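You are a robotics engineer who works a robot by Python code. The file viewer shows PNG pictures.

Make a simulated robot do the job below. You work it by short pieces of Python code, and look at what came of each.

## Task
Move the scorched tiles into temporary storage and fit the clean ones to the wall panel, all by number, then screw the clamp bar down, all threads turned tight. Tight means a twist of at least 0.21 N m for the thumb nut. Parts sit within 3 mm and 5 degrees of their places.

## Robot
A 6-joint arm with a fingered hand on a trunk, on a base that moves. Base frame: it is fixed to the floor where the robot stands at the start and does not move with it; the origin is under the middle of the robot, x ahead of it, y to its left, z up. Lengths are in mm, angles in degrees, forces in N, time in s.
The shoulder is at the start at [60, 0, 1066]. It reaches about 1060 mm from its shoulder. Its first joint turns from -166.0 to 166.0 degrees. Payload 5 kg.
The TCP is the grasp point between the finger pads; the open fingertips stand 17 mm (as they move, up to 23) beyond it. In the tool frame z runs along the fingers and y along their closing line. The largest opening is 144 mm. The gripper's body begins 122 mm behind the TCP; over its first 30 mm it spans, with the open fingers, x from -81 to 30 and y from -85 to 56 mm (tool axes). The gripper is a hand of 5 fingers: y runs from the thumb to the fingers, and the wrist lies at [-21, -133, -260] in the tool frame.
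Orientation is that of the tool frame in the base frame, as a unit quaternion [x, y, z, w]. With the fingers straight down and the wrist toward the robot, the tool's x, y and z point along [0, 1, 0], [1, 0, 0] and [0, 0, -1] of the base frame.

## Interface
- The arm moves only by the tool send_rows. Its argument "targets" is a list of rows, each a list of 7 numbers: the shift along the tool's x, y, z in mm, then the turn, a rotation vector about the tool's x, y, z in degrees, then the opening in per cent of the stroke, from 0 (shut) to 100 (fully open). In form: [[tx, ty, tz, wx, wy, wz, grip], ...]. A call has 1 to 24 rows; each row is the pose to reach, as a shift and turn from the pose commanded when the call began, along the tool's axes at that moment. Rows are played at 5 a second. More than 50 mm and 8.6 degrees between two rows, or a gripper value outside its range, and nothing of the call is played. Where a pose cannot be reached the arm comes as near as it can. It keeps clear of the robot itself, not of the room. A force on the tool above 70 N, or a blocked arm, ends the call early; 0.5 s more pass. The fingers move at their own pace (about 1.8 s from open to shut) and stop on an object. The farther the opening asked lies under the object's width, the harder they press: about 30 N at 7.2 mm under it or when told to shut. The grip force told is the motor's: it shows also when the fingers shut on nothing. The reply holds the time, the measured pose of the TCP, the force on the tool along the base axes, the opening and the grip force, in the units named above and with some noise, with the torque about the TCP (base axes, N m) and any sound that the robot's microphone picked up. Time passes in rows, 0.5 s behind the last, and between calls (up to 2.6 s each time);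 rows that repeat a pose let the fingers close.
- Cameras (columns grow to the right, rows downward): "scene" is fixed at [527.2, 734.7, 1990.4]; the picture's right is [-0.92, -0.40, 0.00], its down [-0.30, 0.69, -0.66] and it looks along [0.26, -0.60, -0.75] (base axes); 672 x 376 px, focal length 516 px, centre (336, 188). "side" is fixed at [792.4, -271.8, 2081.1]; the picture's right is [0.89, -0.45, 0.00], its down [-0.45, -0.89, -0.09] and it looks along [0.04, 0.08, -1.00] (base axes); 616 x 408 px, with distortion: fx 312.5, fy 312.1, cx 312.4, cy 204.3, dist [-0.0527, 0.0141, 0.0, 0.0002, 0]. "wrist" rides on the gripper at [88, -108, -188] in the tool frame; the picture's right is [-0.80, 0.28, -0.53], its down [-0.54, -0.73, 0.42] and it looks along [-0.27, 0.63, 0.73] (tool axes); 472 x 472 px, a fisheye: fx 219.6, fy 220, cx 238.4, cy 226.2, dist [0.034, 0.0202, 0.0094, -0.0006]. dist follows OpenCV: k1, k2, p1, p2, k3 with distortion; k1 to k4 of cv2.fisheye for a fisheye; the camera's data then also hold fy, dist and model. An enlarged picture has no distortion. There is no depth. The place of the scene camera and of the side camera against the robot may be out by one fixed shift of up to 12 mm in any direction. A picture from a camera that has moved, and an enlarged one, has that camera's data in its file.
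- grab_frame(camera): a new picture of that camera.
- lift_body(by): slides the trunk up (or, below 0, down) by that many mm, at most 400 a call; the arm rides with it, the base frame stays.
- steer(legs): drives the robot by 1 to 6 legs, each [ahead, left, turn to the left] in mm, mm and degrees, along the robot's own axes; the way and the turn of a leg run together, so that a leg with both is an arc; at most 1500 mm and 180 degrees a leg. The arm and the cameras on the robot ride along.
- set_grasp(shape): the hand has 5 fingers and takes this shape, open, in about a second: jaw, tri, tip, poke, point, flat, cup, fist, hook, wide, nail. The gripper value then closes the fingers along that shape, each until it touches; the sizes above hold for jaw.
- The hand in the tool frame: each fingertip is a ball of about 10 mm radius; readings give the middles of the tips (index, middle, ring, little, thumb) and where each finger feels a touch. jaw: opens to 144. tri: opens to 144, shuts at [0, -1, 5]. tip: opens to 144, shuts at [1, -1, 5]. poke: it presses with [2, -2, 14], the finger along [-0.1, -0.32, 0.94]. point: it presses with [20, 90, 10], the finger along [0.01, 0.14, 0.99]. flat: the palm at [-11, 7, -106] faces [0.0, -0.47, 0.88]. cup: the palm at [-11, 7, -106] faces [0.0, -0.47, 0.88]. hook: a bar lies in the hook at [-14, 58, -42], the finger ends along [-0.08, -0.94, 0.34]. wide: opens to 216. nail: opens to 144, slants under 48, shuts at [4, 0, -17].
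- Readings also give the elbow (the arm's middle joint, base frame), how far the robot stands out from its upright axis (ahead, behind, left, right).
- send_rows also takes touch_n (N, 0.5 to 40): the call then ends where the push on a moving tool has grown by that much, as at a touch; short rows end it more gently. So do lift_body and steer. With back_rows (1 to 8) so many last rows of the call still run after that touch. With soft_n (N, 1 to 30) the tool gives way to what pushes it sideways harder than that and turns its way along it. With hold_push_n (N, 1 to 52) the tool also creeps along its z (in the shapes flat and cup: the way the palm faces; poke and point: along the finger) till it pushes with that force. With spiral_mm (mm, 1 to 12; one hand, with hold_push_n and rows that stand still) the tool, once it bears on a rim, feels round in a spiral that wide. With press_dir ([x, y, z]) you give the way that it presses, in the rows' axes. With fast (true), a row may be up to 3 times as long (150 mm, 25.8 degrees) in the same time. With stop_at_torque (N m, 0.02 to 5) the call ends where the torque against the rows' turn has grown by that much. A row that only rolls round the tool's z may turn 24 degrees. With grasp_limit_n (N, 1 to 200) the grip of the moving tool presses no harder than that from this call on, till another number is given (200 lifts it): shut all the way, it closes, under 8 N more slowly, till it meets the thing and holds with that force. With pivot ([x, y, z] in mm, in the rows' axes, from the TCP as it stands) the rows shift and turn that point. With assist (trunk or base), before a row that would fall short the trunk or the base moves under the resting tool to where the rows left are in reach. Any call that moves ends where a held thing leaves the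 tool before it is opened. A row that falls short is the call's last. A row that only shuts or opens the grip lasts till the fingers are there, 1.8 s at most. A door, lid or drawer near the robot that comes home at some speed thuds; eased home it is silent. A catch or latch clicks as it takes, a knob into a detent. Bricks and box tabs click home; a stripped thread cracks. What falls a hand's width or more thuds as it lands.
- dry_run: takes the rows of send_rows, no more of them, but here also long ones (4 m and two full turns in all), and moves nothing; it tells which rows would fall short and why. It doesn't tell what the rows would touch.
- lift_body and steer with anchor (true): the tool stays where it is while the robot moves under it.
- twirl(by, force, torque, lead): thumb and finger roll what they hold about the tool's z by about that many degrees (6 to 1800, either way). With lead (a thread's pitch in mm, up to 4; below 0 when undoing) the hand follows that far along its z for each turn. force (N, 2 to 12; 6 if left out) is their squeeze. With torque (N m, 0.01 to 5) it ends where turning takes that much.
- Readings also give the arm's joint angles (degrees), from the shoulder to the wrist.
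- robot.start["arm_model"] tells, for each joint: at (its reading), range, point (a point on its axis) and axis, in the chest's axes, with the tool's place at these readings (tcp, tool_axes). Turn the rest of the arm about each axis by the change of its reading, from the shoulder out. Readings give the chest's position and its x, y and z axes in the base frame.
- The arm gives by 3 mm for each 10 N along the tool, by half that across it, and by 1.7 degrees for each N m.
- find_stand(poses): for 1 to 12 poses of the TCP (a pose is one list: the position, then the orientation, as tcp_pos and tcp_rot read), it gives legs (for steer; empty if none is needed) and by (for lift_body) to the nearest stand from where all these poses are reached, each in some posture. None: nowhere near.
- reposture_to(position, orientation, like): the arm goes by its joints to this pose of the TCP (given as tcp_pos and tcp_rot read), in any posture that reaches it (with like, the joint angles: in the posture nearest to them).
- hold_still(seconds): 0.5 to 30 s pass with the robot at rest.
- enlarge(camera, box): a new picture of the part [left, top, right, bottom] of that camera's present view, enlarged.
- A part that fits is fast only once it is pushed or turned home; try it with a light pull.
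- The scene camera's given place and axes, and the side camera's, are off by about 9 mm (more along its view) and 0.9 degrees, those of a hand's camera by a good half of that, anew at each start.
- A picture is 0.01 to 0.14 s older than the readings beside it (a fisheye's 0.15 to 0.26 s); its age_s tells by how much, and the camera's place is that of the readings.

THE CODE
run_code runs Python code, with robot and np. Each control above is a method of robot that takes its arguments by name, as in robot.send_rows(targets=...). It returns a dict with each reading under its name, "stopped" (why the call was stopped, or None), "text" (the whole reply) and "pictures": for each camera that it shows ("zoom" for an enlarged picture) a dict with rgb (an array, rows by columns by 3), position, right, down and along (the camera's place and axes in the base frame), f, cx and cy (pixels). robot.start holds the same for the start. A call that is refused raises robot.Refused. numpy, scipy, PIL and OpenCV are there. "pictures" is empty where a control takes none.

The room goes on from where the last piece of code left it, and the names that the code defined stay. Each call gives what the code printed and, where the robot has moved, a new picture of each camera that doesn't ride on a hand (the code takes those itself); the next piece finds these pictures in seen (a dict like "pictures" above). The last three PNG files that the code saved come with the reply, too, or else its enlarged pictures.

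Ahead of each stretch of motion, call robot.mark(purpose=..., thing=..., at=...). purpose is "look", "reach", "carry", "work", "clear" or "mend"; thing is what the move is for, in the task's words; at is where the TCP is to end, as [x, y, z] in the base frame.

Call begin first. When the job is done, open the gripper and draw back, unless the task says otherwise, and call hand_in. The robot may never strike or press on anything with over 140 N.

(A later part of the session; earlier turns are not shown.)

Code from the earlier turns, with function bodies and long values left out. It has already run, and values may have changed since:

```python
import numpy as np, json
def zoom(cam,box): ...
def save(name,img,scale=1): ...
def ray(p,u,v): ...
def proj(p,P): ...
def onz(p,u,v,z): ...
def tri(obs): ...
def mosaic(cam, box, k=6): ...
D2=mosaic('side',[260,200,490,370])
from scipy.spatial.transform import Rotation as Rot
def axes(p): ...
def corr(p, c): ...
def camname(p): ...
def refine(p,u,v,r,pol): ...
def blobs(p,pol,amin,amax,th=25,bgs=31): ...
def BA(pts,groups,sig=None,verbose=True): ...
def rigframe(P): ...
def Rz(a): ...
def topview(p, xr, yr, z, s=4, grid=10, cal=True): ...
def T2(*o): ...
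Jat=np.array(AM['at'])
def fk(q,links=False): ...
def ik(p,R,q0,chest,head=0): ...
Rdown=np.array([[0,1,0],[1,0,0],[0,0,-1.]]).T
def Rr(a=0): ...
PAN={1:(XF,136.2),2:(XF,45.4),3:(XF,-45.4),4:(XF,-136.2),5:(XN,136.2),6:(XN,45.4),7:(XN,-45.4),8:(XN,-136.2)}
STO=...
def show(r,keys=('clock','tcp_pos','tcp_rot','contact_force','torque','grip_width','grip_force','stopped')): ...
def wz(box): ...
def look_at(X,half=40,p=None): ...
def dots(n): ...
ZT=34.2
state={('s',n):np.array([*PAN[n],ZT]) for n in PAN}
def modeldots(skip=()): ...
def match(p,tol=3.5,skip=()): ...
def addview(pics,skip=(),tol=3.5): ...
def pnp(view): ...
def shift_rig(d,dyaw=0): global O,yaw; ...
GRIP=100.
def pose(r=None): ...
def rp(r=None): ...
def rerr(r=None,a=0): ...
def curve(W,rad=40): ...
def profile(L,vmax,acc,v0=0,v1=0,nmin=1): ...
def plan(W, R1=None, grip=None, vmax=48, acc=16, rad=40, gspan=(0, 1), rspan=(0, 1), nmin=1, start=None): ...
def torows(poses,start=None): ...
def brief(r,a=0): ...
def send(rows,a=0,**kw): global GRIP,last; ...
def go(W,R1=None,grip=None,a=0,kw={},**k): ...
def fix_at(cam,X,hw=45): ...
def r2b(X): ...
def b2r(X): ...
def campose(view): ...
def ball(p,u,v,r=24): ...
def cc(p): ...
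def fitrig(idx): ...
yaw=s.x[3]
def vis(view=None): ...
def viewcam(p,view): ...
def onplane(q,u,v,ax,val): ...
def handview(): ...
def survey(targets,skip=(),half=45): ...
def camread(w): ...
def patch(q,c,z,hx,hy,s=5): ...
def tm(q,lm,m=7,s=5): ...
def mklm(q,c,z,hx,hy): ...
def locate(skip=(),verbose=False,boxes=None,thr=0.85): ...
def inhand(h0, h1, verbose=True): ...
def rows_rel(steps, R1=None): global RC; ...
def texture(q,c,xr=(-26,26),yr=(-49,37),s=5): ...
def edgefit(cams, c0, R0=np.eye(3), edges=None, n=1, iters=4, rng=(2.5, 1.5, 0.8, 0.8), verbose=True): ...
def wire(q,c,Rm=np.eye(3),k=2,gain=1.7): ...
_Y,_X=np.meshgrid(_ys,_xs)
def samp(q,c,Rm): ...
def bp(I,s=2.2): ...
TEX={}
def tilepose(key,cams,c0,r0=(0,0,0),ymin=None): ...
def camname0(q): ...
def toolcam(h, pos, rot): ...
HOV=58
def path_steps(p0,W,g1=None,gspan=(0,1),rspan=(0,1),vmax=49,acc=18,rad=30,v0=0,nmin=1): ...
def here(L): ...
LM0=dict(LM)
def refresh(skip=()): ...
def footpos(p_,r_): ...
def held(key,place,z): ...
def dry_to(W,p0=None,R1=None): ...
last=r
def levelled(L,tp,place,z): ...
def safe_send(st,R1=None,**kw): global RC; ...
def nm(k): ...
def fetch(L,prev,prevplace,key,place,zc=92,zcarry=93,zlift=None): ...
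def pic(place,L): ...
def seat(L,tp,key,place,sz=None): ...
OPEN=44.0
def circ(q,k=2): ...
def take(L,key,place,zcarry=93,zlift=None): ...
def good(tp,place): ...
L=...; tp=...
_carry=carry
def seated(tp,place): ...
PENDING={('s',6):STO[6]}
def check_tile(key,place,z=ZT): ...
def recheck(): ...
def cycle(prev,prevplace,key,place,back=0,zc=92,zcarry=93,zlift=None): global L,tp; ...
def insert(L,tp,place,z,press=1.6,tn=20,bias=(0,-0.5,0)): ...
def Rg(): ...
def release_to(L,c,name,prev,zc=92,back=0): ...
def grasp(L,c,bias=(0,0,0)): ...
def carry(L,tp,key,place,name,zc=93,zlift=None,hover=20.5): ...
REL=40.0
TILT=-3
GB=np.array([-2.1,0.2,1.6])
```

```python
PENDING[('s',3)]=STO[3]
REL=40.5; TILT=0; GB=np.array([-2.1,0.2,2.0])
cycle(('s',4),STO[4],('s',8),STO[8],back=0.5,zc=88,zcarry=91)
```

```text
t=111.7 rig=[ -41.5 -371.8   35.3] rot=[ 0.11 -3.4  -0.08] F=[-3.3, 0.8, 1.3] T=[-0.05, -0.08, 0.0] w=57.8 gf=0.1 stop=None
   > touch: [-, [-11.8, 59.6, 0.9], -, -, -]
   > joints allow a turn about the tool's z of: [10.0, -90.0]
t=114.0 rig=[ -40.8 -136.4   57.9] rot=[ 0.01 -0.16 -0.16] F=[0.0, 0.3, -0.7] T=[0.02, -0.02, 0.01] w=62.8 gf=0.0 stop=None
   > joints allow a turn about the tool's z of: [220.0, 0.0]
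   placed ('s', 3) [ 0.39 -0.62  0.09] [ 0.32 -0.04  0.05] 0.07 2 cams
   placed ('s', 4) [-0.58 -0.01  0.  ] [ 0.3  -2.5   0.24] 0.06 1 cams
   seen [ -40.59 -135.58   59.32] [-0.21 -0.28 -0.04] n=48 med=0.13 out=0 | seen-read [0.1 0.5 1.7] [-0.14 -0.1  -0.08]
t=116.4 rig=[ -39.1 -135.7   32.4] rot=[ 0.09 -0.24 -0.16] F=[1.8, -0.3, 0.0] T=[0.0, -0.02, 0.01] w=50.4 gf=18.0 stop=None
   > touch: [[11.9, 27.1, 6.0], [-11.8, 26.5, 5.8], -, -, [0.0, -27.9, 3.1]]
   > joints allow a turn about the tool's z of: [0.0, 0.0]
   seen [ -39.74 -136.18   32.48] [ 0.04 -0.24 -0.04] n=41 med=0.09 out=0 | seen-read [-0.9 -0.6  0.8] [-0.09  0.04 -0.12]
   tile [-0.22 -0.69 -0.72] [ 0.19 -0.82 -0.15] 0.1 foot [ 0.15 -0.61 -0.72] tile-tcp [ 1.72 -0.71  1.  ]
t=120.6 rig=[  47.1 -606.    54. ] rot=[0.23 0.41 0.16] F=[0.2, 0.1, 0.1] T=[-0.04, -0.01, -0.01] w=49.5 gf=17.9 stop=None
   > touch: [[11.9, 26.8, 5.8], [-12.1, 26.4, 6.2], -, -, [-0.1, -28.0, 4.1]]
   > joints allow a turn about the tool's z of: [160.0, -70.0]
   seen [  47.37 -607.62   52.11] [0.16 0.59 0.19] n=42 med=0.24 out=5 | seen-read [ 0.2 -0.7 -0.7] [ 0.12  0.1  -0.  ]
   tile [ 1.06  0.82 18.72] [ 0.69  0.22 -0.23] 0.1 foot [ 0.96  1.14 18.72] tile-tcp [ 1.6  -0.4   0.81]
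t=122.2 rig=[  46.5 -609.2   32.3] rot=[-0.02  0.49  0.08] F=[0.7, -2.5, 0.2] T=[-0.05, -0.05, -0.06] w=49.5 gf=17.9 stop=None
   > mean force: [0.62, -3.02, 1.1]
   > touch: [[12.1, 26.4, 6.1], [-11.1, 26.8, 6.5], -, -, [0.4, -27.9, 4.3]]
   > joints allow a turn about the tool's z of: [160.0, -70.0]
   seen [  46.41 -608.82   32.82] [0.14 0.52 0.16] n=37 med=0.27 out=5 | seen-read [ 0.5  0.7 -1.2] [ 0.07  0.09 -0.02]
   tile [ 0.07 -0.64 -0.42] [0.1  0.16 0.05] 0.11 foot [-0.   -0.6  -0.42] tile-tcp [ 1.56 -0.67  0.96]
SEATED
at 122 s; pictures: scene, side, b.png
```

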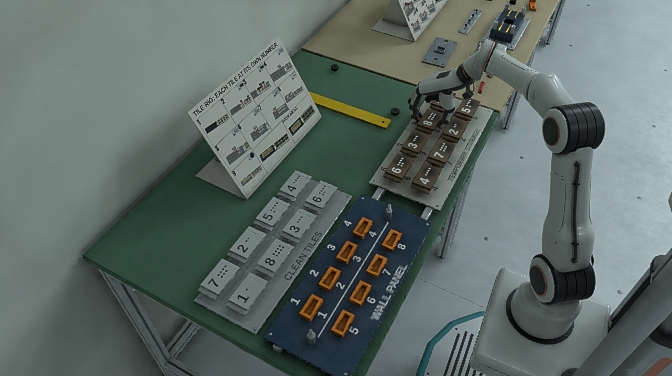

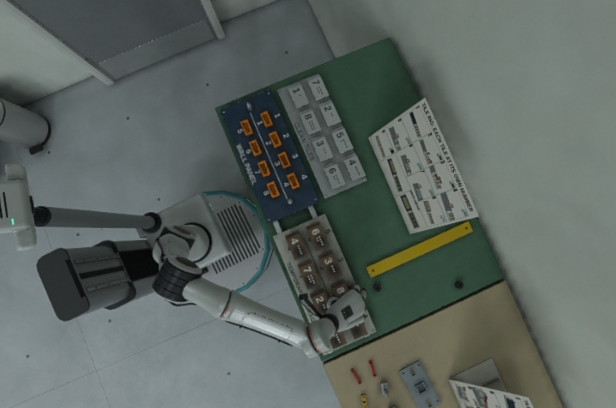

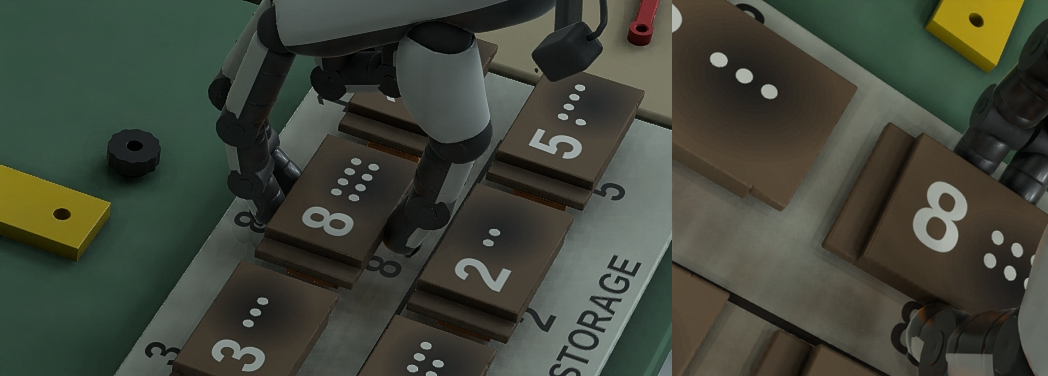

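```python
D3=mosaic('side',[210,85,325,235]); S3=mosaic('scene',[265,190,440,376])
qD3=cc(D3); qS3=cc(S3)
for n in PAN: LM0[('pan',n,'near')]=mklm(qD3,(PAN[n][0]-29,PAN[n][1]),0,11,9)
for n in (1,2,3,4): LM0[('pan',n,'far')]=mklm(qD3,(94,PAN[n][1]),0,12,10)
refresh()
# socket tops against the storage's socket 6 as first seen
ref=mklm(cc(D2),STO[6],13.8,19,32)
for n in PAN:
    a=tm(qD3,(np.array(PAN[n]),13.8,19,32,ref[4])); print(n,a[0].round(2),round(float(a[1]),2),end='; ')
for n in STO:
    a=tm(cc(D2),(np.array(STO[n]),13.8,19,32,ref[4])); print('sto',n,a[0].round(2),end='; ')
save('a.png',topview(D3,(-110,110),(-240,240),13.8,3))
```

```text
1 [0.48 0.18] 0.77; 2 [0.49 0.24] 0.78; 3 [0.46 0.26] 0.78; 4 [0.35 0.42] 0.77; 5 [0.56 0.13] 0.78; 6 [0.57 0.18] 0.78; 7 [0.51 0.22] 0.8; 8 [0.47 0.52] 0.78; sto 6 [0. 0.]; sto 3 [0.09 0.19]; sto 8 [0.04 0.1 ]; sto 1 [-0.01  0.28]; sto 4 [ 0.16 -0.03]; sto 7 [0.18 0.1 ]; sto 2 [0.11 0.12]; sto 5 [0.2  0.23];
at 122 s; pictures: a.png
```

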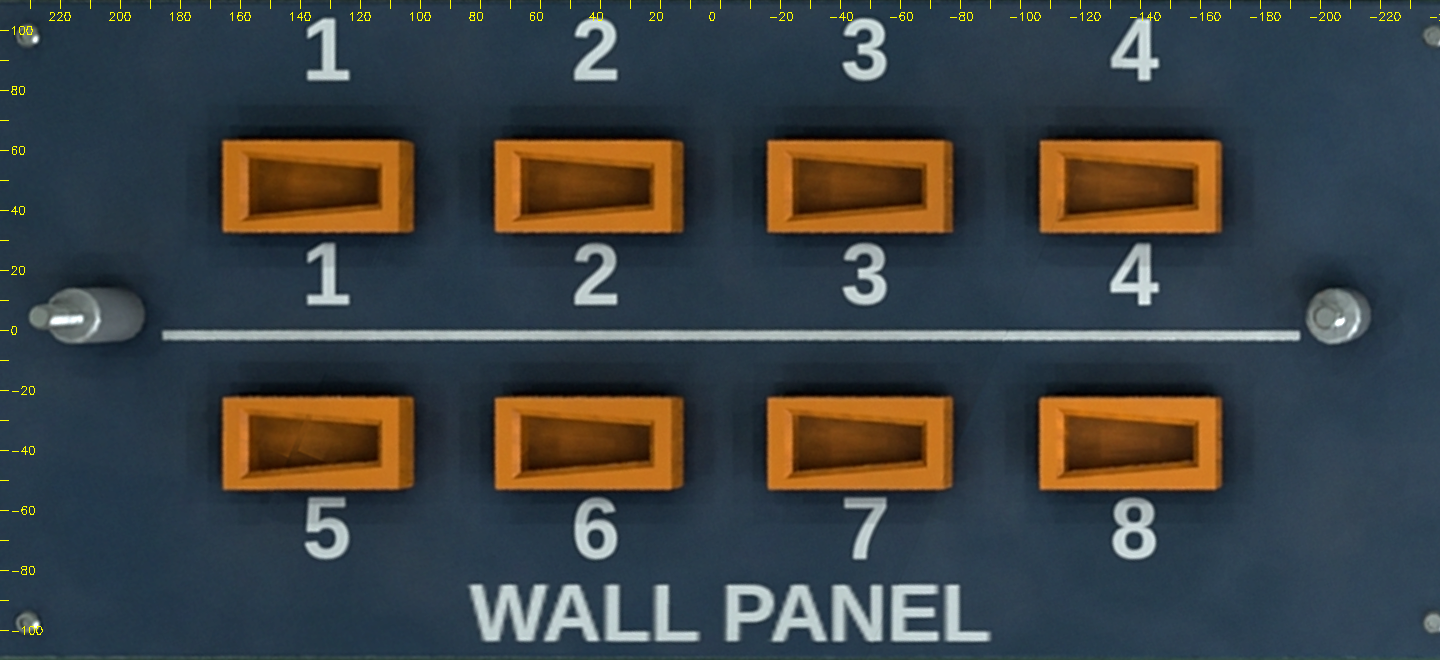

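```python
chest=np.array(last['chest position']); qn=np.array(last['joint angles'])
TILT=-3
for X in ((-40,-136,34),(-40,-136,55),(-40,-136,78),(-25,-125,78)):
    q,e,sv=ik(r2b(X),Rg(),Jat,chest,-0.4); print(X,q.round(1),round(sv), dry_to([(46,-609,90),(46,-136,90),(20,-136,X[2]),X],R1=Rg()))
```

```text
(-40, -136, 34) [ -3.6 -28.4   0.  140.1 -17.6  33.4   4.5] 49 every row is in reach
(-40, -136, 55) [ -3.6 -29.5   0.  137.8 -17.7  37.3   2.5] 54 every row is in reach
(-40, -136, 78) [ -3.6 -30.4   0.  135.2 -18.2  41.4   0.5] 59 would fall short: row 4 (row 4: the arm would meet the robot's body; short by 6.0 mm and 0.0 degrees; the last pose is in reach with the trunk moved by 50.0 mm; with assist the robot looks for a place from which the rows are in reach)
(-25, -125, 78) [ -5.4 -27.3   0.  133.2 -20.2  40.5   4.1] 60 every row is in reach
at 122 s; pictures: scene, side
```

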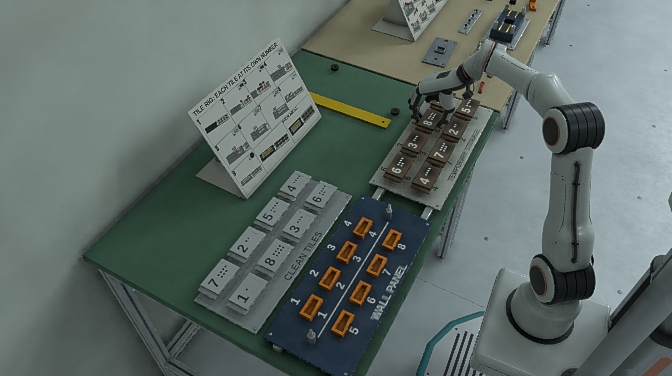

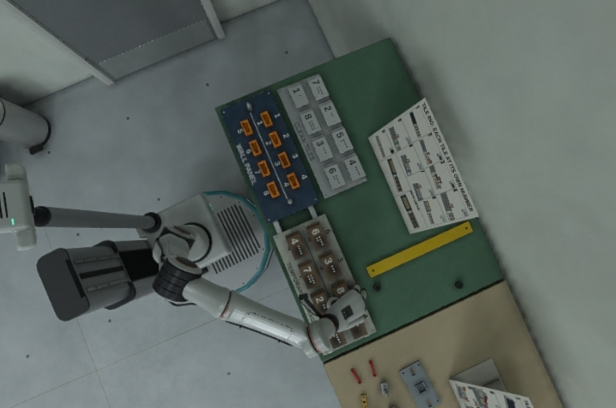

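```python
def release_to(L,c,name,prev,zc=92,back=0):
    p0=L['pos'].copy(); hov=np.array([c[0]+GB[0],c[1],c[2]+HOV-ZT])
    robot.mark(purpose='clear',thing=prev,at=r2b(p0).round(0).tolist())
    send(rows_rel([([-back,0,0],0,REL)])); p0[0]-=back
    robot.mark(purpose='reach',thing=name,at=r2b(np.array(c)+GB-[0,0,0.8]).round(0).tolist())
    dxy=hov[:2]-p0[:2]; u=dxy/np.linalg.norm(dxy)
    st=path_steps(p0,[(*(p0[:2]),zc),(*(hov[:2]-u*8),min(zc,hov[2]+32)),hov],rad=min(32,zc-p0[2]-16),rspan=(0.12,0.9))
    st=[(d,f,REL if i<3 else OPEN) for i,(d,f,g) in enumerate(st)]
    return safe_send(st,Rg())
def grasp(L,c,bias=(0,0,0)):
    goal=np.array([c[0],c[1],c[2]-0.8])+bias; d=goal-(0.6*L['pos']+0.4*np.array([L['pos'][0],L['pos'][1],0.5*(rp()[2]+L['read'][0][2])]))
    st=[(d*[min(1,2*f),min(1,2*f),f],1,OPEN) for f in (0.25,0.65,0.92,1)]+[(d,1,30)]
    return send(rows_rel(st,Rg()),grasp_limit_n=18)
TILT=-2; REL=OPEN=42.0; GB=np.array([-2.3,0.2,1.9])
PENDING[('s',4)]=STO[4]
cycle(('s',8),STO[8],('c',8),PAN[8],zc=84,zcarry=66,zlift=72)
```

```text
t=123.7 rig=[  46.2 -608.4   32.9] rot=[0.14 0.65 0.16] F=[0.2, 0.1, -0.1] T=[0.0, 0.0, 0.02] w=59.7 gf=0.1 stop=None
   > mean force: [0.26, -0.88, 0.14]
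   > joints allow a turn about the tool's z of: [160.0, -70.0]
t=128.7 rig=[201.3  58.   39.3] rot=[-0.1  -2.11  0.16] F=[0.6, -0.6, 0.4] T=[0.01, -0.01, 0.0] w=59.7 gf=0.0 stop=None
   > joints allow a turn about the tool's z of: [90.0, -110.0]
   placed ('s', 4) [-0.58 -0.01  0.  ] [ 0.3  -2.5   0.25] 0.06 1 cams
   placed ('s', 8) [-0.46 -0.01  0.06] [ 0.31 -0.27  0.07] 0.08 2 cams
   seen [201.28  60.07  39.47] [-0.07 -2.05  0.18] n=38 med=0.07 out=0 | seen-read [ 0.1  1.3 -0.1] [ 0.03  0.08 -0.03]
t=131.2 rig=[201.8  58.5  15.8] rot=[ 0.07 -2.11  0.24] F=[3.0, 0.8, -0.1] T=[0.0, -0.07, 0.01] w=49.7 gf=18.3 stop=None
   > touch: [[11.4, 26.8, 5.1], [-12.7, 27.0, 4.7], -, -, [0.4, -28.1, 3.5]]
   > joints allow a turn about the tool's z of: [90.0, -10.0]
   seen [201.66  58.55  14.64] [-0.08 -2.11  0.2 ] n=25 med=0.10 out=0 | seen-read [-0.8  0.4 -0.8] [ 0.08  0.14 -0.15]
   tile [-0.58 -0.37  0.02] [ 0.73 -1.29 -0.08] 0.13 foot [ 0.01 -0.04  0.03] tile-tcp [ 2.07  0.58 -0.72]
t=134.6 rig=[ -39.5 -137.2   54.8] rot=[ 0.27 -0.72  0.16] F=[0.2, -0.6, -1.0] T=[0.03, -0.03, 0.03] w=49.2 gf=18.1 stop=None
   > touch: [[12.3, 26.4, 6.0], [-11.5, 27.3, 4.8], -, -, [0.1, -27.4, 4.1]]
   > joints allow a turn about the tool's z of: [220.0, 0.0]
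   seen [ -40.43 -137.24   55.37] [ 0.15 -0.8   0.14] n=37 med=0.08 out=0 | seen-read [-0.8 -0.5 -0.3] [ 0.06  0.01 -0.08]
   tile [-0.97 -0.64 19.9 ] [0.71 0.21 0.21] 0.13 foot [-1.06 -0.31 19.9 ] tile-tcp [ 1.67  0.41 -1.27]
t=136.4 rig=[ -38.2 -136.5   34.3] rot=[ 0.11 -1.05  0.08] F=[-0.7, 0.5, 4.1] T=[-0.02, 0.01, 0.0] w=49.2 gf=17.9 stop=None
   > mean force: [-1.48, 0.66, 4.02]
   > touch: [[12.7, 25.3, 4.9], [-12.4, 26.0, 5.0], -, -, [0.6, -29.0, 4.5]]
   > joints allow a turn about the tool's z of: [0.0, 0.0]
   seen [ -37.75 -136.84   34.5 ] [ 0.23 -0.9   0.11] n=32 med=0.09 out=0 | seen-read [-1.1  0.9 -2.1] [0.03 0.04 0.02]
   tile [ 1.03 -0.25 -0.59] [0.71 0.02 0.2 ] 0.13 foot [ 1.02  0.07 -0.59] tile-tcp [ 0.98  0.39 -0.89]
SEATED
at 136 s; pictures: scene, side, b.png
```

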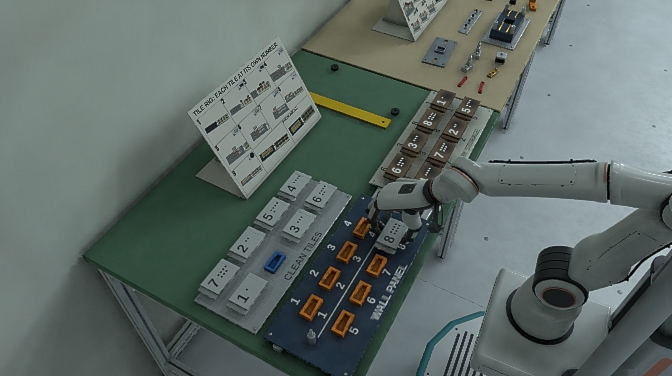

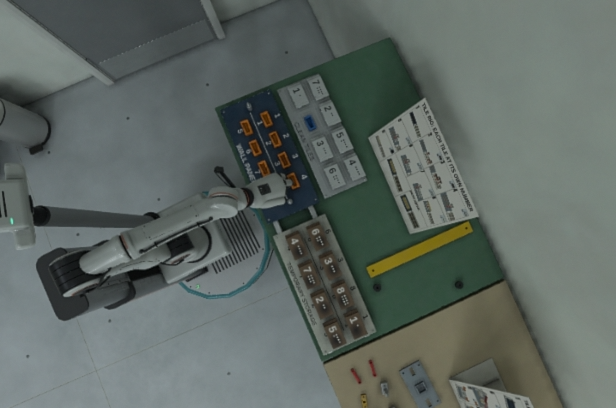

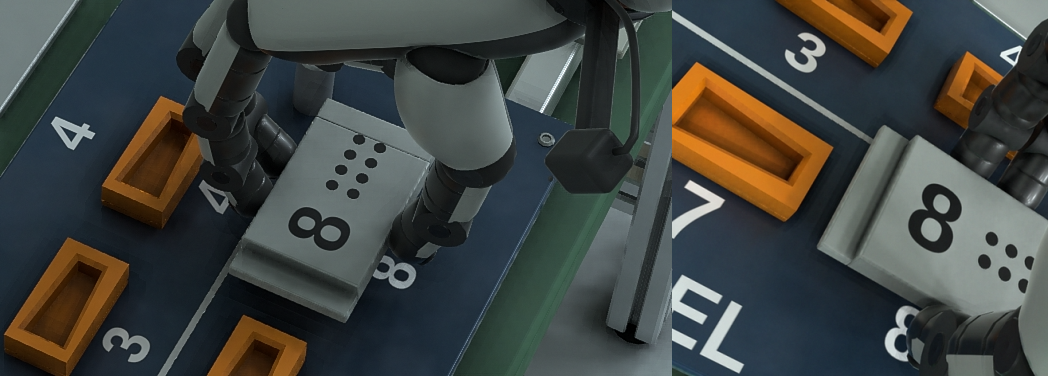

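```python
TILT=0; REL=OPEN=43.0; GB=np.array([-1.9,0.2,1.6])
PENDING[('s',4)]=STO[4]
cycle(('c',8),PAN[8],('c',4),PAN[4],zc=70,zcarry=76,zlift=76)
```

```text
t=138.8 rig=[ -38.1 -136.1   34. ] rot=[ 0.11 -0.89  0.08] F=[0.6, -0.5, 0.5] T=[0.04, 0.0, -0.01] w=61.9 gf=0.1 stop=None
   > mean force: [-0.17, -0.24, 0.66]
   > joints allow a turn about the tool's z of: [0.0, 0.0]
t=142.1 rig=[ 288.4 -178.    35.7] rot=[ 0.02 -0.49  0.24] F=[-0.9, 0.0, -0.1] T=[0.01, -0.03, -0.03] w=62.1 gf=0.0 stop=None
   > joints allow a turn about the tool's z of: [90.0, -70.0]
   placed ('s', 4) [-0.58 -0.02  0.  ] [ 0.21 -0.11  0.22] 0.08 2 cams
   placed ('c', 8) [0.47 0.37 0.  ] [ 0.83 -0.42  0.37] 0.12 1 cams
   seen [ 288.77 -177.85   36.49] [-0.12 -0.37  0.31] n=30 med=0.13 out=0 | seen-read [-0.5 -0.  -0.3] [-0.03 -0.03 -0.08]
t=144.4 rig=[ 287.6 -178.9   14.5] rot=[ 0.02 -0.49  0.24] F=[0.5, -0.8, -0.4] T=[0.01, 0.0, 0.01] w=51.3 gf=18.1 stop=None
   > touch: [[13.8, 27.9, 6.1], [-12.0, 28.6, 4.8], -, -, [0.5, -26.6, 4.7]]
   > joints allow a turn about the tool's z of: [90.0, -80.0]
   seen [ 287.64 -178.17   14.64] [-0.15 -0.33  0.35] n=19 med=0.18 out=0 | seen-read [-0.5  0.   0.1] [ 0.   -0.02 -0.01]
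   tile [-1.07 -0.13  0.63] [ 0.77 -1.22  0.2 ] 0.12 foot [-0.52  0.22  0.64] tile-tcp [ 1.39 -0.46 -0.11]
t=147.1 rig=[  45.4 -136.6   54.5] rot=[ 0.22  0.9  -0.08] F=[0.2, -0.1, -1.4] T=[-0.01, 0.03, -0.01] w=49.2 gf=18.2 stop=None
   > touch: [[13.3, 26.8, 6.9], [-11.6, 27.3, 5.4], -, -, [-0.9, -27.9, 3.8]]
   > joints allow a turn about the tool's z of: [220.0, 0.0]
   seen [  45.32 -136.36   55.14] [ 0.02  0.81 -0.1 ] n=48 med=0.12 out=0 | seen-read [0.1 0.6 1.7] [-0.08 -0.07 -0.1 ]
   tile [-1.6  -0.14 20.7 ] [ 0.34  0.04 -0.18] 0.12 foot [-1.62e+00  1.00e-02  2.07e+01] tile-tcp [ 0.98  0.02 -0.25]
t=148.8 rig=[  47.9 -136.6   34.1] rot=[ 0.29  0.98 -0.08] F=[-1.8, 0.3, 4.9] T=[0.02, 0.02, 0.03] w=49.2 gf=17.8 stop=None
   > mean force: [-2.71, 0.07, 3.93]
   > touch: [[13.2, 27.4, 5.9], [-12.9, 26.1, 4.8], -, -, [0.0, -27.9, 4.6]]
   > joints allow a turn about the tool's z of: [220.0, 0.0]
   seen [  47.82 -136.43   34.69] [ 0.1   0.96 -0.03] n=42 med=0.13 out=0 | seen-read [ 0.2  1.  -0.1] [ 0.02 -0.02  0.04]
   tile [ 0.48 -0.32  0.49] [0.86 0.18 0.01] 0.12 foot [0.4  0.07 0.5 ] tile-tcp [ 0.56 -0.09  0.  ]
SEATED
at 149 s; pictures: scene, side, b.png
```

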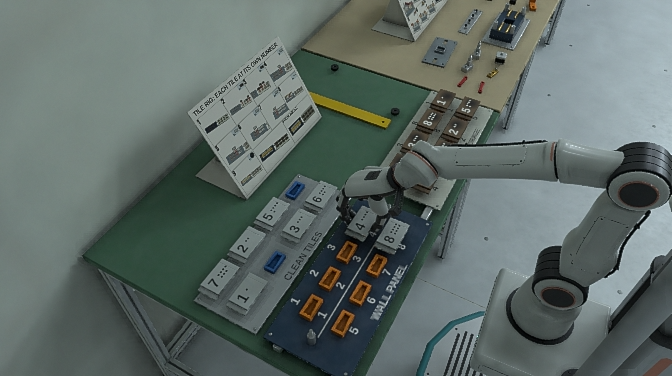

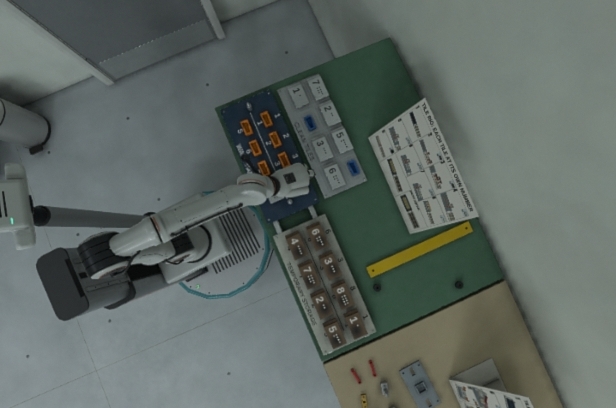

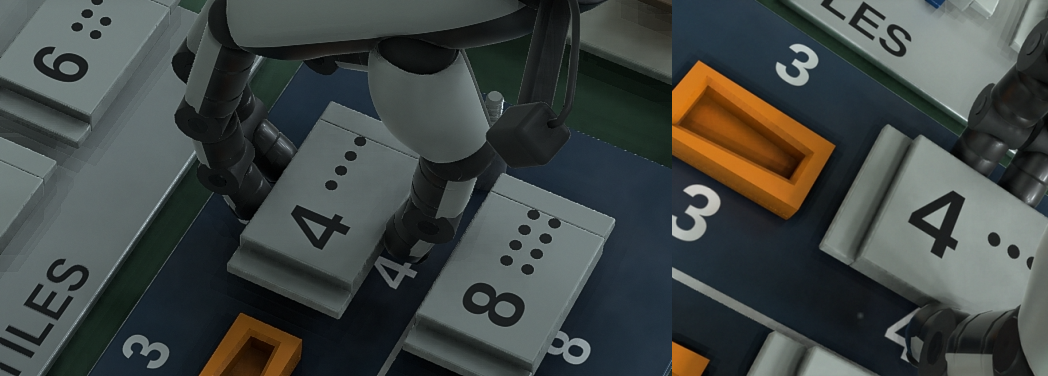

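```python
def seat(L,tp,key,place,sz=None):
    tp=(tp[0]+([-0.5,0.25,0.45] if key[0]=='s' else [0.2,0,0.1]),tp[1],tp[2])
    r=insert(L,tp,place,ZT,bias=(0,-0.3,0))
    return held(key,place,ZT)
def seated(tp,place): return tp[2]<0.2 and np.abs(tp[0][:2]-place).max()<1.8 and abs(tp[0][2]-ZT)<1.2 and np.abs(tp[1]).max()<2
GB=np.array([-1.6,0.2,1.6]); REL=OPEN=42.5
cycle(('c',4),PAN[4],('c',7),PAN[7],zc=70,zcarry=76,zlift=72)
```

```text
t=151.2 rig=[  48.3 -136.2   35. ] rot=[ 0.22  0.9  -0.08] F=[0.2, 0.7, -0.2] T=[0.0, -0.02, 0.0] w=60.3 gf=0.0 stop=None
   > mean force: [-0.75, 0.09, -0.1]
   > joints allow a turn about the tool's z of: [220.0, 0.0]
t=154.6 rig=[288.  179.   36.4] rot=[ 0.33 -0.15  0.08] F=[0.8, 0.4, 0.2] T=[0.01, 0.0, -0.03] w=60.6 gf=0.1 stop=None
   > joints allow a turn about the tool's z of: [30.0, -60.0]
   placed ('c', 4) [ 0.5  -0.06  0.  ] [-0.55  0.61  0.06] 0.04 1 cams
   seen [287.41 179.01  36.31] [ 0.2  -0.16 -0.15] n=10 med=0.07 out=0 | seen-read [-1.3 -0.1  0.7] [-0.05 -0.   -0.12]
t=156.9 rig=[289.  177.3  14.7] rot=[ 0.33 -0.15  0.08] F=[-0.1, 0.1, -0.8] T=[0.03, -0.03, 0.01] w=48.0 gf=18.1 stop=None
   > touch: [[12.4, 27.2, 6.4], [-12.1, 27.4, 6.2], -, -, [-0.5, -28.0, 4.7]]
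   > joints allow a turn about the tool's z of: [30.0, -60.0]
   seen [288.77 178.02  13.63] [ 0.21 -0.22  0.05] n=1 med=0.01 out=0 | seen-read [-0.3  1.4 -0.6] [0.01 0.   0.  ]
   tile [ 1.09 -0.31 -1.58] [ 0.47 -1.17  0.35] 0.14 foot [ 1.62 -0.1  -1.57] tile-tcp [ 2.41  0.17 -1.31]
t=160.9 rig=[-38.6 -45.8  54.7] rot=[-0.28  1.05  0.08] F=[0.0, 0.6, -0.2] T=[-0.02, -0.01, 0.0] w=48.1 gf=18.0 stop=None
   > touch: [[12.5, 26.7, 5.3], [-12.2, 27.4, 6.0], -, -, [0.1, -28.0, 4.2]]
   > joints allow a turn about the tool's z of: [210.0, -10.0]
   seen [-39.18 -46.46  56.09] [-0.25  1.04  0.01] n=28 med=0.07 out=0 | seen-read [-1.  -1.3  1.1] [ 0.07 -0.03 -0.08]
   tile [ 0.45 -1.26 20.78] [ 0.63 -0.11  0.59] 0.14 foot [ 0.49 -0.98 20.78] tile-tcp [ 1.82 -0.2  -1.11]
t=162.7 rig=[-39.6 -45.5  33.3] rot=[ 0.22  0.9  -0.08] F=[0.5, -3.4, 1.0] T=[-0.04, -0.05, -0.02] w=48.7 gf=17.9 stop=None
   > mean force: [0.54, -3.22, 1.6]
   > touch: [[13.3, 27.7, 4.5], [-13.1, 27.8, 5.5], -, -, [-0.1, -28.1, 3.8]]
   > joints allow a turn about the tool's z of: [200.0, -10.0]
   seen [-38.66 -45.12  33.85] [0.08 0.96 0.01] n=25 med=0.10 out=0 | seen-read [ 1.2  0.7 -0. ] [-0.08 -0.04 -0.01]
   tile [ 0.6  -0.2  -1.03] [ 0.43 -0.61  0.62] 0.14 foot [ 0.88 -0.01 -1.03] tile-tcp [ 1.46 -0.49 -0.68]
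SEATED
at 163 s; pictures: scene, side, b.png
```

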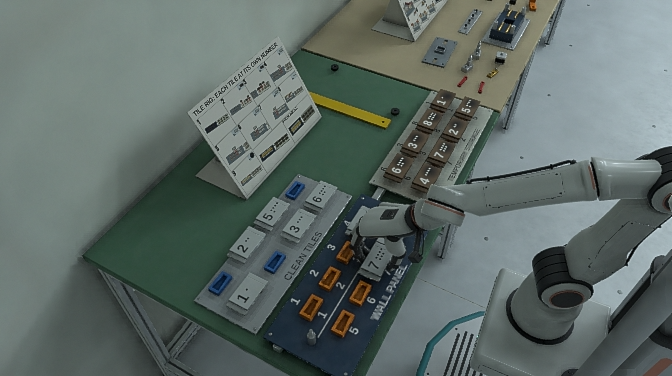

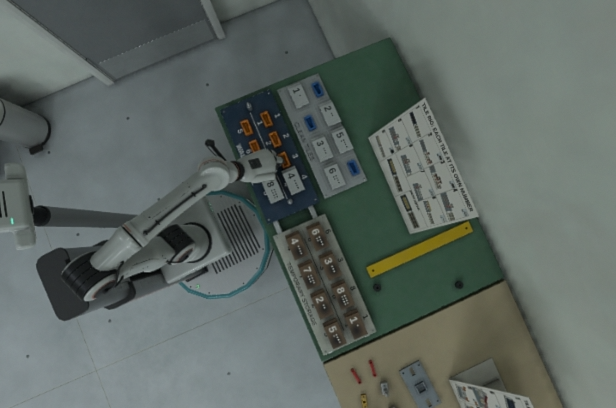

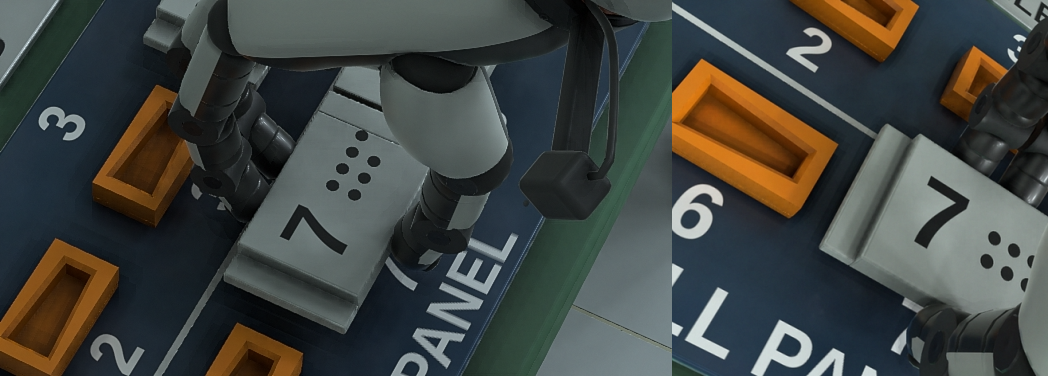

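```python
TILT=-2.5; GB=np.array([-2.0,0.2,1.7]); REL=OPEN=42.0
cycle(('c',7),PAN[7],('c',3),PAN[3],zc=70,zcarry=76,zlift=74)
```

```text
t=165.1 rig=[-39.8 -45.8  33.5] rot=[0.29 1.14 0.08] F=[-0.6, 0.3, 0.0] T=[-0.01, 0.01, -0.01] w=59.7 gf=0.1 stop=None
   > mean force: [0.06, -0.97, 0.07]
   > joints allow a turn about the tool's z of: [200.0, -10.0]
t=167.9 rig=[201.1 -59.   36.9] rot=[ 0.33 -2.83  0.24] F=[-0.2, -0.6, -0.3] T=[0.0, 0.01, 0.02] w=59.7 gf=0.1 stop=None
   > joints allow a turn about the tool's z of: [120.0, 0.0]
   placed ('c', 7) [-0.56  0.34  0.  ] [ 0.94 -0.96  0.32] 0.13 1 cams
   seen [202.04 -59.    36.77] [ 0.22 -2.56  0.14] n=18 med=0.18 out=0 | seen-read [1.7 0.6 0.3] [ 0.    0.18 -0.1 ]
t=170.2 rig=[201.4 -58.5  15.7] rot=[ 0.33 -2.83  0.24] F=[1.4, -0.7, 0.1] T=[-0.02, -0.04, 0.0] w=47.5 gf=17.9 stop=None
   > touch: [[12.6, 28.8, 5.4], [-12.3, 27.6, 5.4], -, -, [-0.7, -26.7, 4.4]]
   > joints allow a turn about the tool's z of: [120.0, 0.0]
   seen [201.38 -58.55  15.2 ] [ 0.29 -2.6   0.13] n=14 med=0.20 out=0 | seen-read [-0.6  0.1 -1.2] [ 0.03  0.16 -0.03]
   tile [-1.   -0.21  0.37] [ 0.69 -0.59  0.14] 0.12 foot [-0.74  0.1   0.38] tile-tcp [ 1.92 -1.16 -0.92]
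t=173.1 rig=[ 45.9 -45.3  54.7] rot=[ 0.16 -2.51  0.08] F=[1.0, 0.3, -0.9] T=[0.02, 0.01, 0.0] w=48.0 gf=18.1 stop=None
   > touch: [[13.0, 27.3, 5.0], [-11.9, 27.0, 4.7], -, -, [0.5, -28.6, 5.0]]
   > joints allow a turn about the tool's z of: [210.0, 0.0]
   seen [ 45.48 -45.07  56.14] [ 0.08 -2.57  0.08] n=35 med=0.14 out=0 | seen-read [0.7 1.6 0.9] [ 0.05 -0.04  0.03]
   tile [-1.16 -0.81 20.92] [ 1.45 -0.41  0.11] 0.13 foot [-0.97 -0.15 20.92] tile-tcp [ 1.26 -1.14 -1.02]
t=174.9 rig=[ 47.3 -45.1  35. ] rot=[-0.81 -2.54  0.08] F=[-0.8, 1.1, 4.9] T=[0.0, 0.07, 0.0] w=47.8 gf=18.0 stop=None
   > mean force: [-1.44, 0.35, 4.63]
   > touch: [[12.9, 27.1, 5.0], [-11.8, 27.0, 5.6], -, -, [-0.3, -28.6, 5.0]]
   > joints allow a turn about the tool's z of: [210.0, 0.0]
   seen [ 46.97 -44.48  35.24] [-0.81 -2.5   0.07] n=33 med=0.17 out=0 | seen-read [ 0.4 -0.3  0.1] [ 0.02 -0.05 -0.05]
   tile [ 0.22 -0.23  0.26] [ 0.58 -0.26  0.07] 0.13 foot [0.33 0.03 0.26] tile-tcp [ 1.14 -1.15 -0.77]
SEATED
at 175 s; pictures: scene, side, b.png
```

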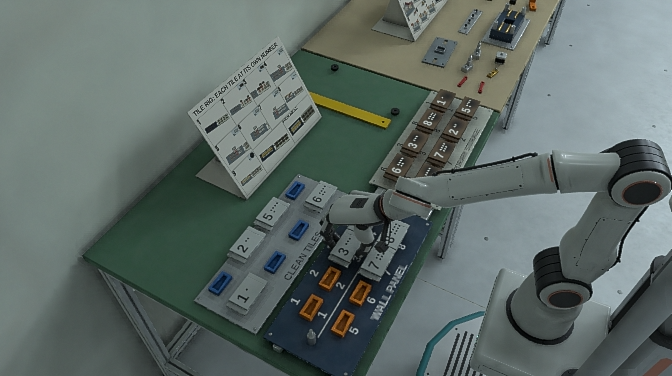

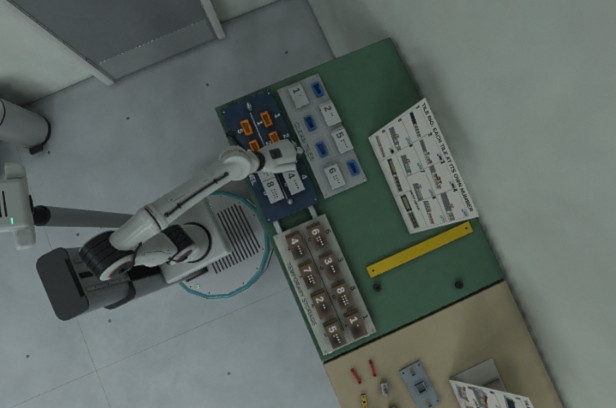

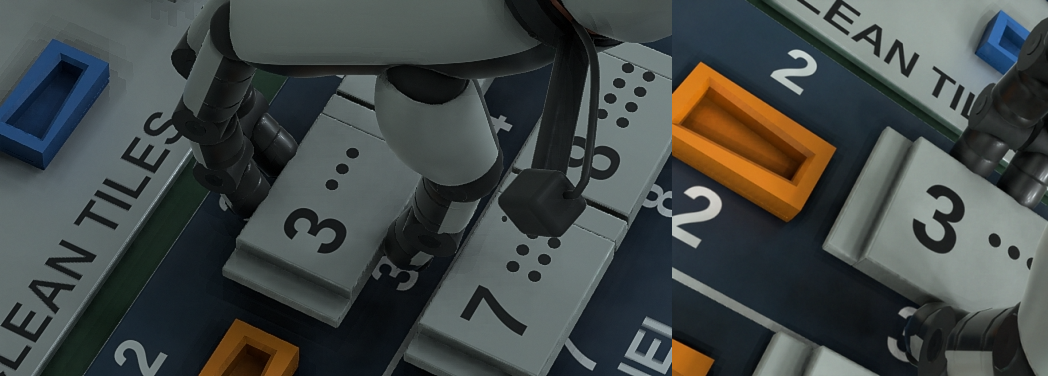

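```python
TILT=0; GB=np.array([-1.7,0.2,1.5]); REL=OPEN=42.0
cycle(('c',3),PAN[3],('c',6),PAN[6],zc=70,zcarry=78,zlift=78)
```

```text
t=176.9 rig=[ 47.5 -45.3  34.6] rot=[-0.81 -2.54  0.24] F=[-1.0, -0.1, -0.4] T=[0.02, 0.01, 0.03] w=60.1 gf=0.1 stop=None
   > mean force: [-0.19, 0.33, 0.58]
   > joints allow a turn about the tool's z of: [210.0, 0.0]
t=179.5 rig=[ 203.2 -178.    35.3] rot=[0.16 0.01 0.32] F=[0.5, -0.3, -0.5] T=[-0.02, 0.02, -0.01] w=60.1 gf=0.0 stop=None
   > joints allow a turn about the tool's z of: [120.0, -110.0]
   placed ('c', 3) [ 0.44 -0.18 -0.07] [ 0.52 -0.22  0.1 ] 0.08 2 cams
   seen [ 203.42 -178.86   36.24] [0.11 0.16 0.23] n=37 med=0.17 out=0 | seen-read [ 0.1  1.  -0.1] [-0.04  0.18 -0.07]
t=181.8 rig=[ 202.9 -176.9   14.5] rot=[ 0.25 -0.07  0.32] F=[0.6, 0.2, -0.2] T=[0.02, -0.05, 0.01] w=49.9 gf=18.2 stop=None
   > touch: [[13.0, 26.9, 6.6], [-12.4, 26.8, 5.1], -, -, [-0.4, -27.4, 3.8]]
   > joints allow a turn about the tool's z of: [0.0, 0.0]
   seen [ 202.05 -177.16   14.1 ] [0.19 0.02 0.24] n=29 med=0.16 out=0 | seen-read [-0.   1.   0.3] [-0.07  0.09 -0.1 ]
   tile [-0.69 -0.35  0.34] [ 0.83 -0.46 -0.03] 0.12 foot [-0.48  0.03  0.35] tile-tcp [ 1.56 -1.68  0.14]
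t=185.4 rig=[-39.2  46.8  54.2] rot=[ 0.09 -0.24  0.08] F=[0.6, -0.8, -0.4] T=[0.01, -0.01, 0.0] w=49.3 gf=18.5 stop=None
   > touch: [[13.0, 27.3, 6.3], [-12.5, 27.1, 5.9], -, -, [-0.2, -28.3, 3.9]]
   > joints allow a turn about the tool's z of: [190.0, -20.0]
   seen [-40.39  47.33  55.56] [-0.04 -0.25  0.04] n=14 med=0.13 out=0 | seen-read [-0.6  0.1  0.6] [-0.08  0.07 -0.04]
   tile [-1.47  0.42 21.24] [ 0.27 -0.78 -0.39] 0.12 foot [-1.12  0.55 21.25] tile-tcp [ 1.12 -1.51 -0.12]
t=187.2 rig=[-38.6  45.3  33.6] rot=[ 0.25 -0.24  0.08] F=[-1.9, 2.0, 4.6] T=[0.05, 0.1, 0.01] w=48.9 gf=18.0 stop=None
   > mean force: [-1.72, 2.25, 5.17]
   > touch: [[11.2, 27.5, 6.3], [-11.3, 27.3, 5.1], -, -, [0.6, -28.6, 4.4]]
   > joints allow a turn about the tool's z of: [190.0, -20.0]
   seen [-38.23  46.27  33.92] [ 0.05 -0.24  0.15] n=13 med=0.14 out=0 | seen-read [0.7 0.5 0.3] [-0.15  0.03  0.05]
   tile [ 0.17 -0.64  0.05] [ 0.57 -0.74 -0.04] 0.13 foot [ 0.5  -0.38  0.06] tile-tcp [ 0.59 -1.51  0.33]
SEATED
at 187 s; pictures: scene, side, b.png
```

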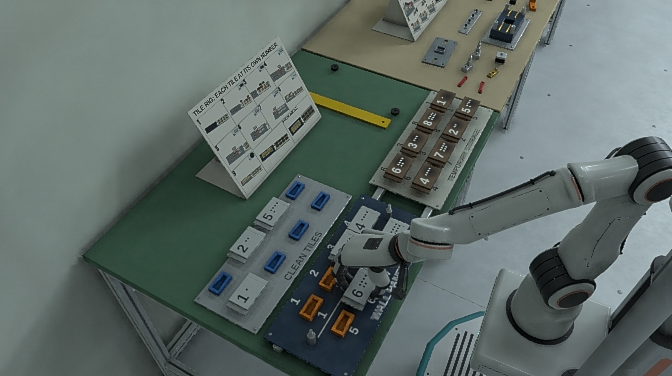

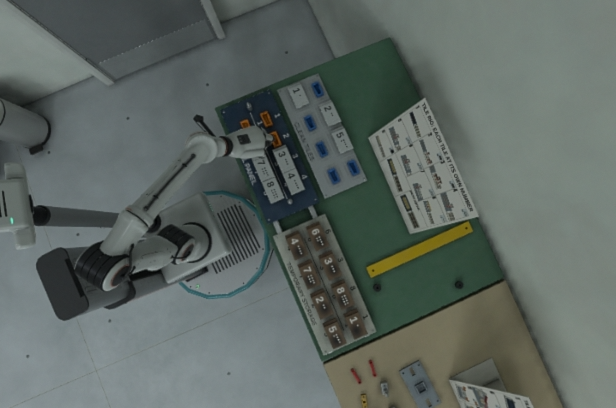

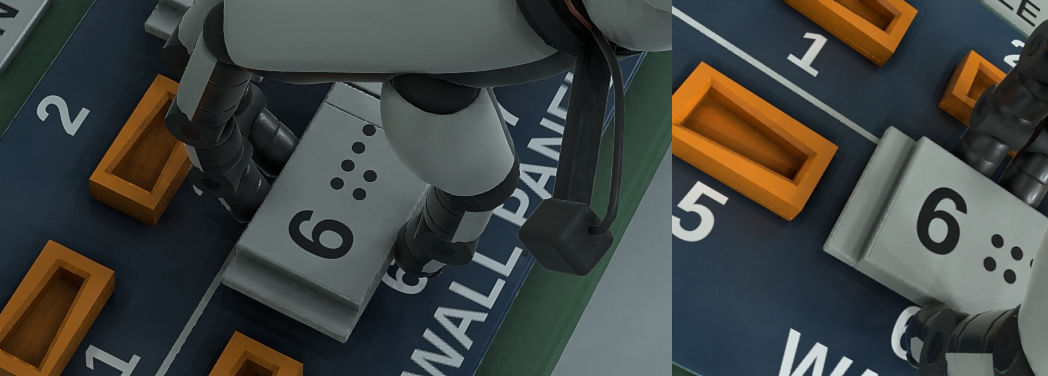

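```python
import warnings; warnings.filterwarnings('ignore')
def take(L,key,place,zcarry=93,zlift=None):
    c=state[key].copy(); assert np.abs(L['pos'][:2]-c[:2]).max()<8 and L['n']>=2
    r=grasp(L,c,GB); assert 45<r['grip_width']<55 and r['grip_force']>10 and not r['stopped']
    refresh([key]); L,tp=held(key,c[:2],c[2]); assert tp[2]<0.25 and np.abs(tp[1]).max()<5 and np.abs(tp[0]-c).max()<4
    r=carry(L,tp,key,place,nm(key),zcarry,zlift); assert not r['stopped'] and r['grip_width']>45
    return held(key,place,ZT)
cycle(('c',6),PAN[6],('c',2),PAN[2],zc=70,zcarry=76,zlift=72)
```

```text
t=189.6 rig=[-38.6  45.4  33.8] rot=[ 0.09 -0.24  0.08] F=[-0.3, -0.4, -0.4] T=[0.01, 0.01, 0.0] w=59.7 gf=0.1 stop=None
   > mean force: [-0.67, 0.28, -0.02]
   > joints allow a turn about the tool's z of: [190.0, -20.0]
t=192.2 rig=[288.7  59.6  35.8] rot=[ 0.17 -0.16  0.08] F=[-0.3, -0.3, -0.4] T=[0.02, -0.03, 0.03] w=59.8 gf=0.0 stop=None
   > joints allow a turn about the tool's z of: [60.0, -70.0]
   placed ('c', 6) [ 0.32 -0.49  0.  ] [ 0.8  -0.45  0.16] 0.1 1 cams
   seen [288.41  58.82  35.48] [ 0.08 -0.1   0.06] n=8 med=0.17 out=0 | seen-read [-0.8  0.4 -1.1] [ 0.02  0.02 -0.05]
t=195.2 rig=[286.9  59.4  15.2] rot=[ 0.09 -0.24  0.08] F=[1.3, 0.5, 0.8] T=[0.01, -0.07, 0.0] w=49.9 gf=18.0 stop=None
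   > touch: [[11.6, 28.3, 5.6], [-11.8, 28.3, 4.9], -, -, [0.0, -26.7, 3.9]]
   > joints allow a turn about the tool's z of: [60.0, -80.0]
   seen [288.78  60.22  14.55] [ 0.08 -0.27  0.11] n=5 med=0.20 out=0 | seen-read [ 1.2  0.  -0.8] [ 0.06 -0.03 -0.  ]
   tile [ 0.49 -0.12  0.57] [-0.19  0.01  0.21] 0.13 foot [ 0.48 -0.21  0.57] tile-tcp [ 1.81 -0.85 -0.07]
t=197.9 rig=[44.1 45.4 55. ] rot=[ 0.09 -0.24  0.08] F=[-0.8, -0.1, -0.2] T=[0.02, -0.02, 0.01] w=49.8 gf=17.9 stop=None
   > touch: [[12.4, 26.9, 6.5], [-11.8, 27.3, 4.5], -, -, [-0.4, -28.4, 3.5]]
   > joints allow a turn about the tool's z of: [130.0, -20.0]
   seen [45.18 45.77 55.6 ] [ 0.05 -0.34 -0.  ] n=15 med=0.10 out=0 | seen-read [0.4 0.4 1. ] [-0.03 -0.18  0.03]
   tile [-0.8  -0.64 21.29] [-0.34 -0.1   0.46] 0.13 foot [-0.75 -0.79 21.29] tile-tcp [ 1.92 -1.01 -0.1 ]
t=199.7 rig=[46.5 46.2 33.9] rot=[ 0.25 -0.24  0.08] F=[1.1, -1.1, 1.1] T=[0.0, -0.05, -0.04] w=49.8 gf=17.7 stop=None
   > mean force: [0.33, -0.37, 1.47]
   > touch: [[12.0, 27.6, 6.2], [-12.5, 27.6, 5.3], -, -, [0.7, -27.3, 4.0]]
   > joints allow a turn about the tool's z of: [200.0, -10.0]
   seen [46.12 45.87 33.86] [ 0.04 -0.27  0.  ] n=13 med=0.13 out=0 | seen-read [-0.6  0.2 -0.7] [-0.09 -0.04 -0.14]
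   tile [ 0.05 -0.15 -0.19] [ 0.28 -0.   -0.33] 0.13 foot [ 0.05 -0.03 -0.19] tile-tcp [ 1.84 -0.62  0.15]
SEATED
at 200 s; pictures: scene, side, b.png
```

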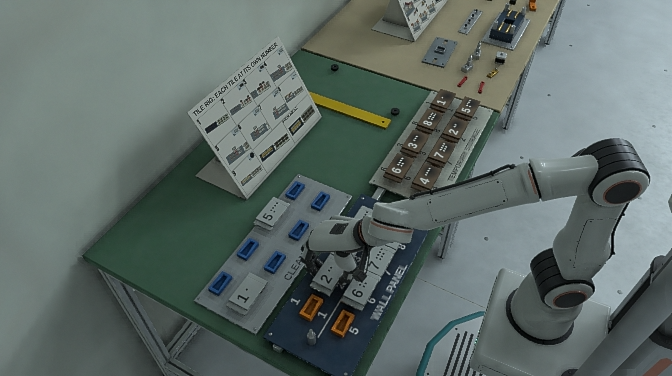

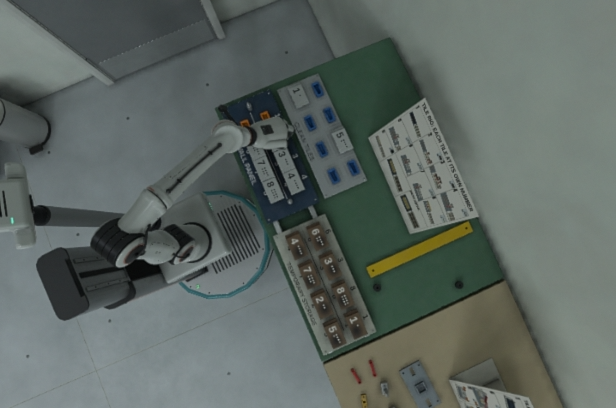

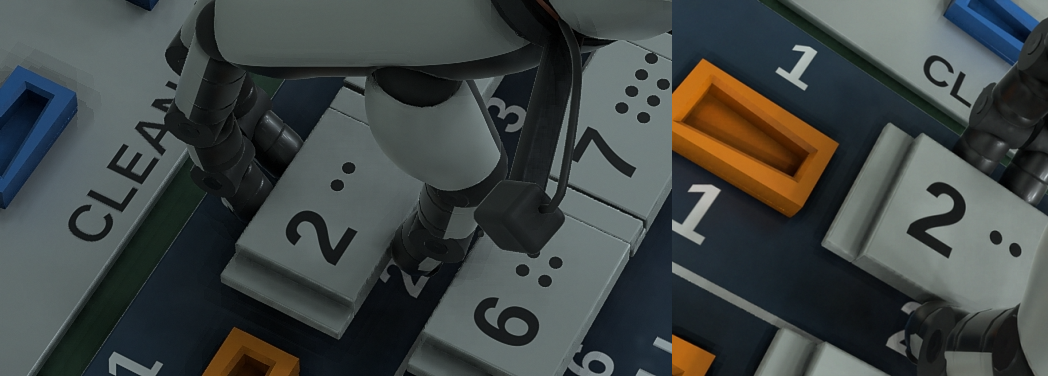

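```python
cycle(('c',2),PAN[2],('c',5),PAN[5],zc=70,zcarry=80,zlift=76)
```

```text
t=202.0 rig=[45.7 46.6 31.5] rot=[ 0.17 -0.16  0.08] F=[-0.8, 0.2, 0.2] T=[0.02, 0.01, 0.02] w=60.3 gf=0.2 stop=None
   > mean force: [0.39, 0.05, 0.69]
   > joints allow a turn about the tool's z of: [200.0, -10.0]
t=204.6 rig=[289.8 -59.1  34.7] rot=[ 0.17 -0.16  0.08] F=[-0.1, -0.4, 0.6] T=[0.01, 0.03, 0.01] w=60.4 gf=0.1 stop=None
   > joints allow a turn about the tool's z of: [80.0, -80.0]
   placed ('c', 2) [-0.45  0.11 -0.02] [ 0.58 -0.24 -0.03] 0.09 2 cams
   seen [289.12 -59.64  36.58] [ 0.08 -0.18 -0.05] n=11 med=0.09 out=0 | seen-read [-0.3  1.1 -0.5] [ 0.08 -0.01 -0.1 ]
t=206.9 rig=[289.  -58.3  14.3] rot=[ 0.09 -0.24  0.08] F=[-0.1, -0.5, 0.2] T=[-0.02, -0.03, -0.02] w=49.7 gf=18.0 stop=None
   > touch: [[11.6, 26.8, 6.4], [-12.6, 27.2, 4.6], -, -, [0.3, -27.6, 4.1]]
   > joints allow a turn about the tool's z of: [80.0, -80.0]
   seen [288.67 -58.81  14.11] [ 0.06 -0.16 -0.02] n=5 med=0.08 out=0 | seen-read [ 0.7 -0.5 -0. ] [-0.   -0.01 -0.07]
   tile [-0.85  0.04  1.31] [ 0.65 -0.09 -0.51] 0.12 foot [-0.8   0.33  1.32] tile-tcp [ 0.59 -0.65  1.11]
t=210.1 rig=[-40.7 134.7  53.8] rot=[ 0.09 -0.24  0.08] F=[0.1, 0.5, -1.0] T=[0.01, 0.0, -0.01] w=49.5 gf=18.0 stop=None
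   > touch: [[12.1, 27.0, 6.4], [-12.6, 27.8, 4.6], -, -, [-0.1, -28.3, 3.4]]
   > joints allow a turn about the tool's z of: [190.0, -30.0]
   seen [-39.21 135.48  54.89] [ 0.04 -0.36  0.03] n=7 med=0.15 out=0 | seen-read [-0.4 -1.   0.5] [-0.03 -0.06 -0.03]
   tile [-0.76 -0.95 21.7 ] [ 0.   -0.01 -0.3 ] 0.12 foot [-0.75 -0.95 21.7 ] tile-tcp [ 0.65 -0.23  1.01]
t=211.9 rig=[-39.5 136.7  34.8] rot=[ 0.26 -0.4   0.08] F=[-1.0, -0.7, 8.5] T=[0.01, -0.04, -0.01] w=49.2 gf=17.6 stop=None
   > mean force: [-0.81, -0.65, 7.44]
   > touch: [[12.2, 27.5, 5.6], [-11.6, 27.0, 4.7], -, -, [-0.2, -28.0, 4.6]]
   > joints allow a turn about the tool's z of: [190.0, -30.0]
   seen [-38.41 137.1   33.54] [ 0.2  -0.29  0.07] n=3 med=0.07 out=0 | seen-read [ 0.2 -0.2 -0.7] [-0.01  0.01  0.02]
   tile [0.08 0.51 0.75] [ 0.67  0.07 -0.22] 0.12 foot [0.04 0.81 0.76] tile-tcp [ 0.69 -0.4   1.42]
SEATED
at 212 s; pictures: scene, side, b.png
```

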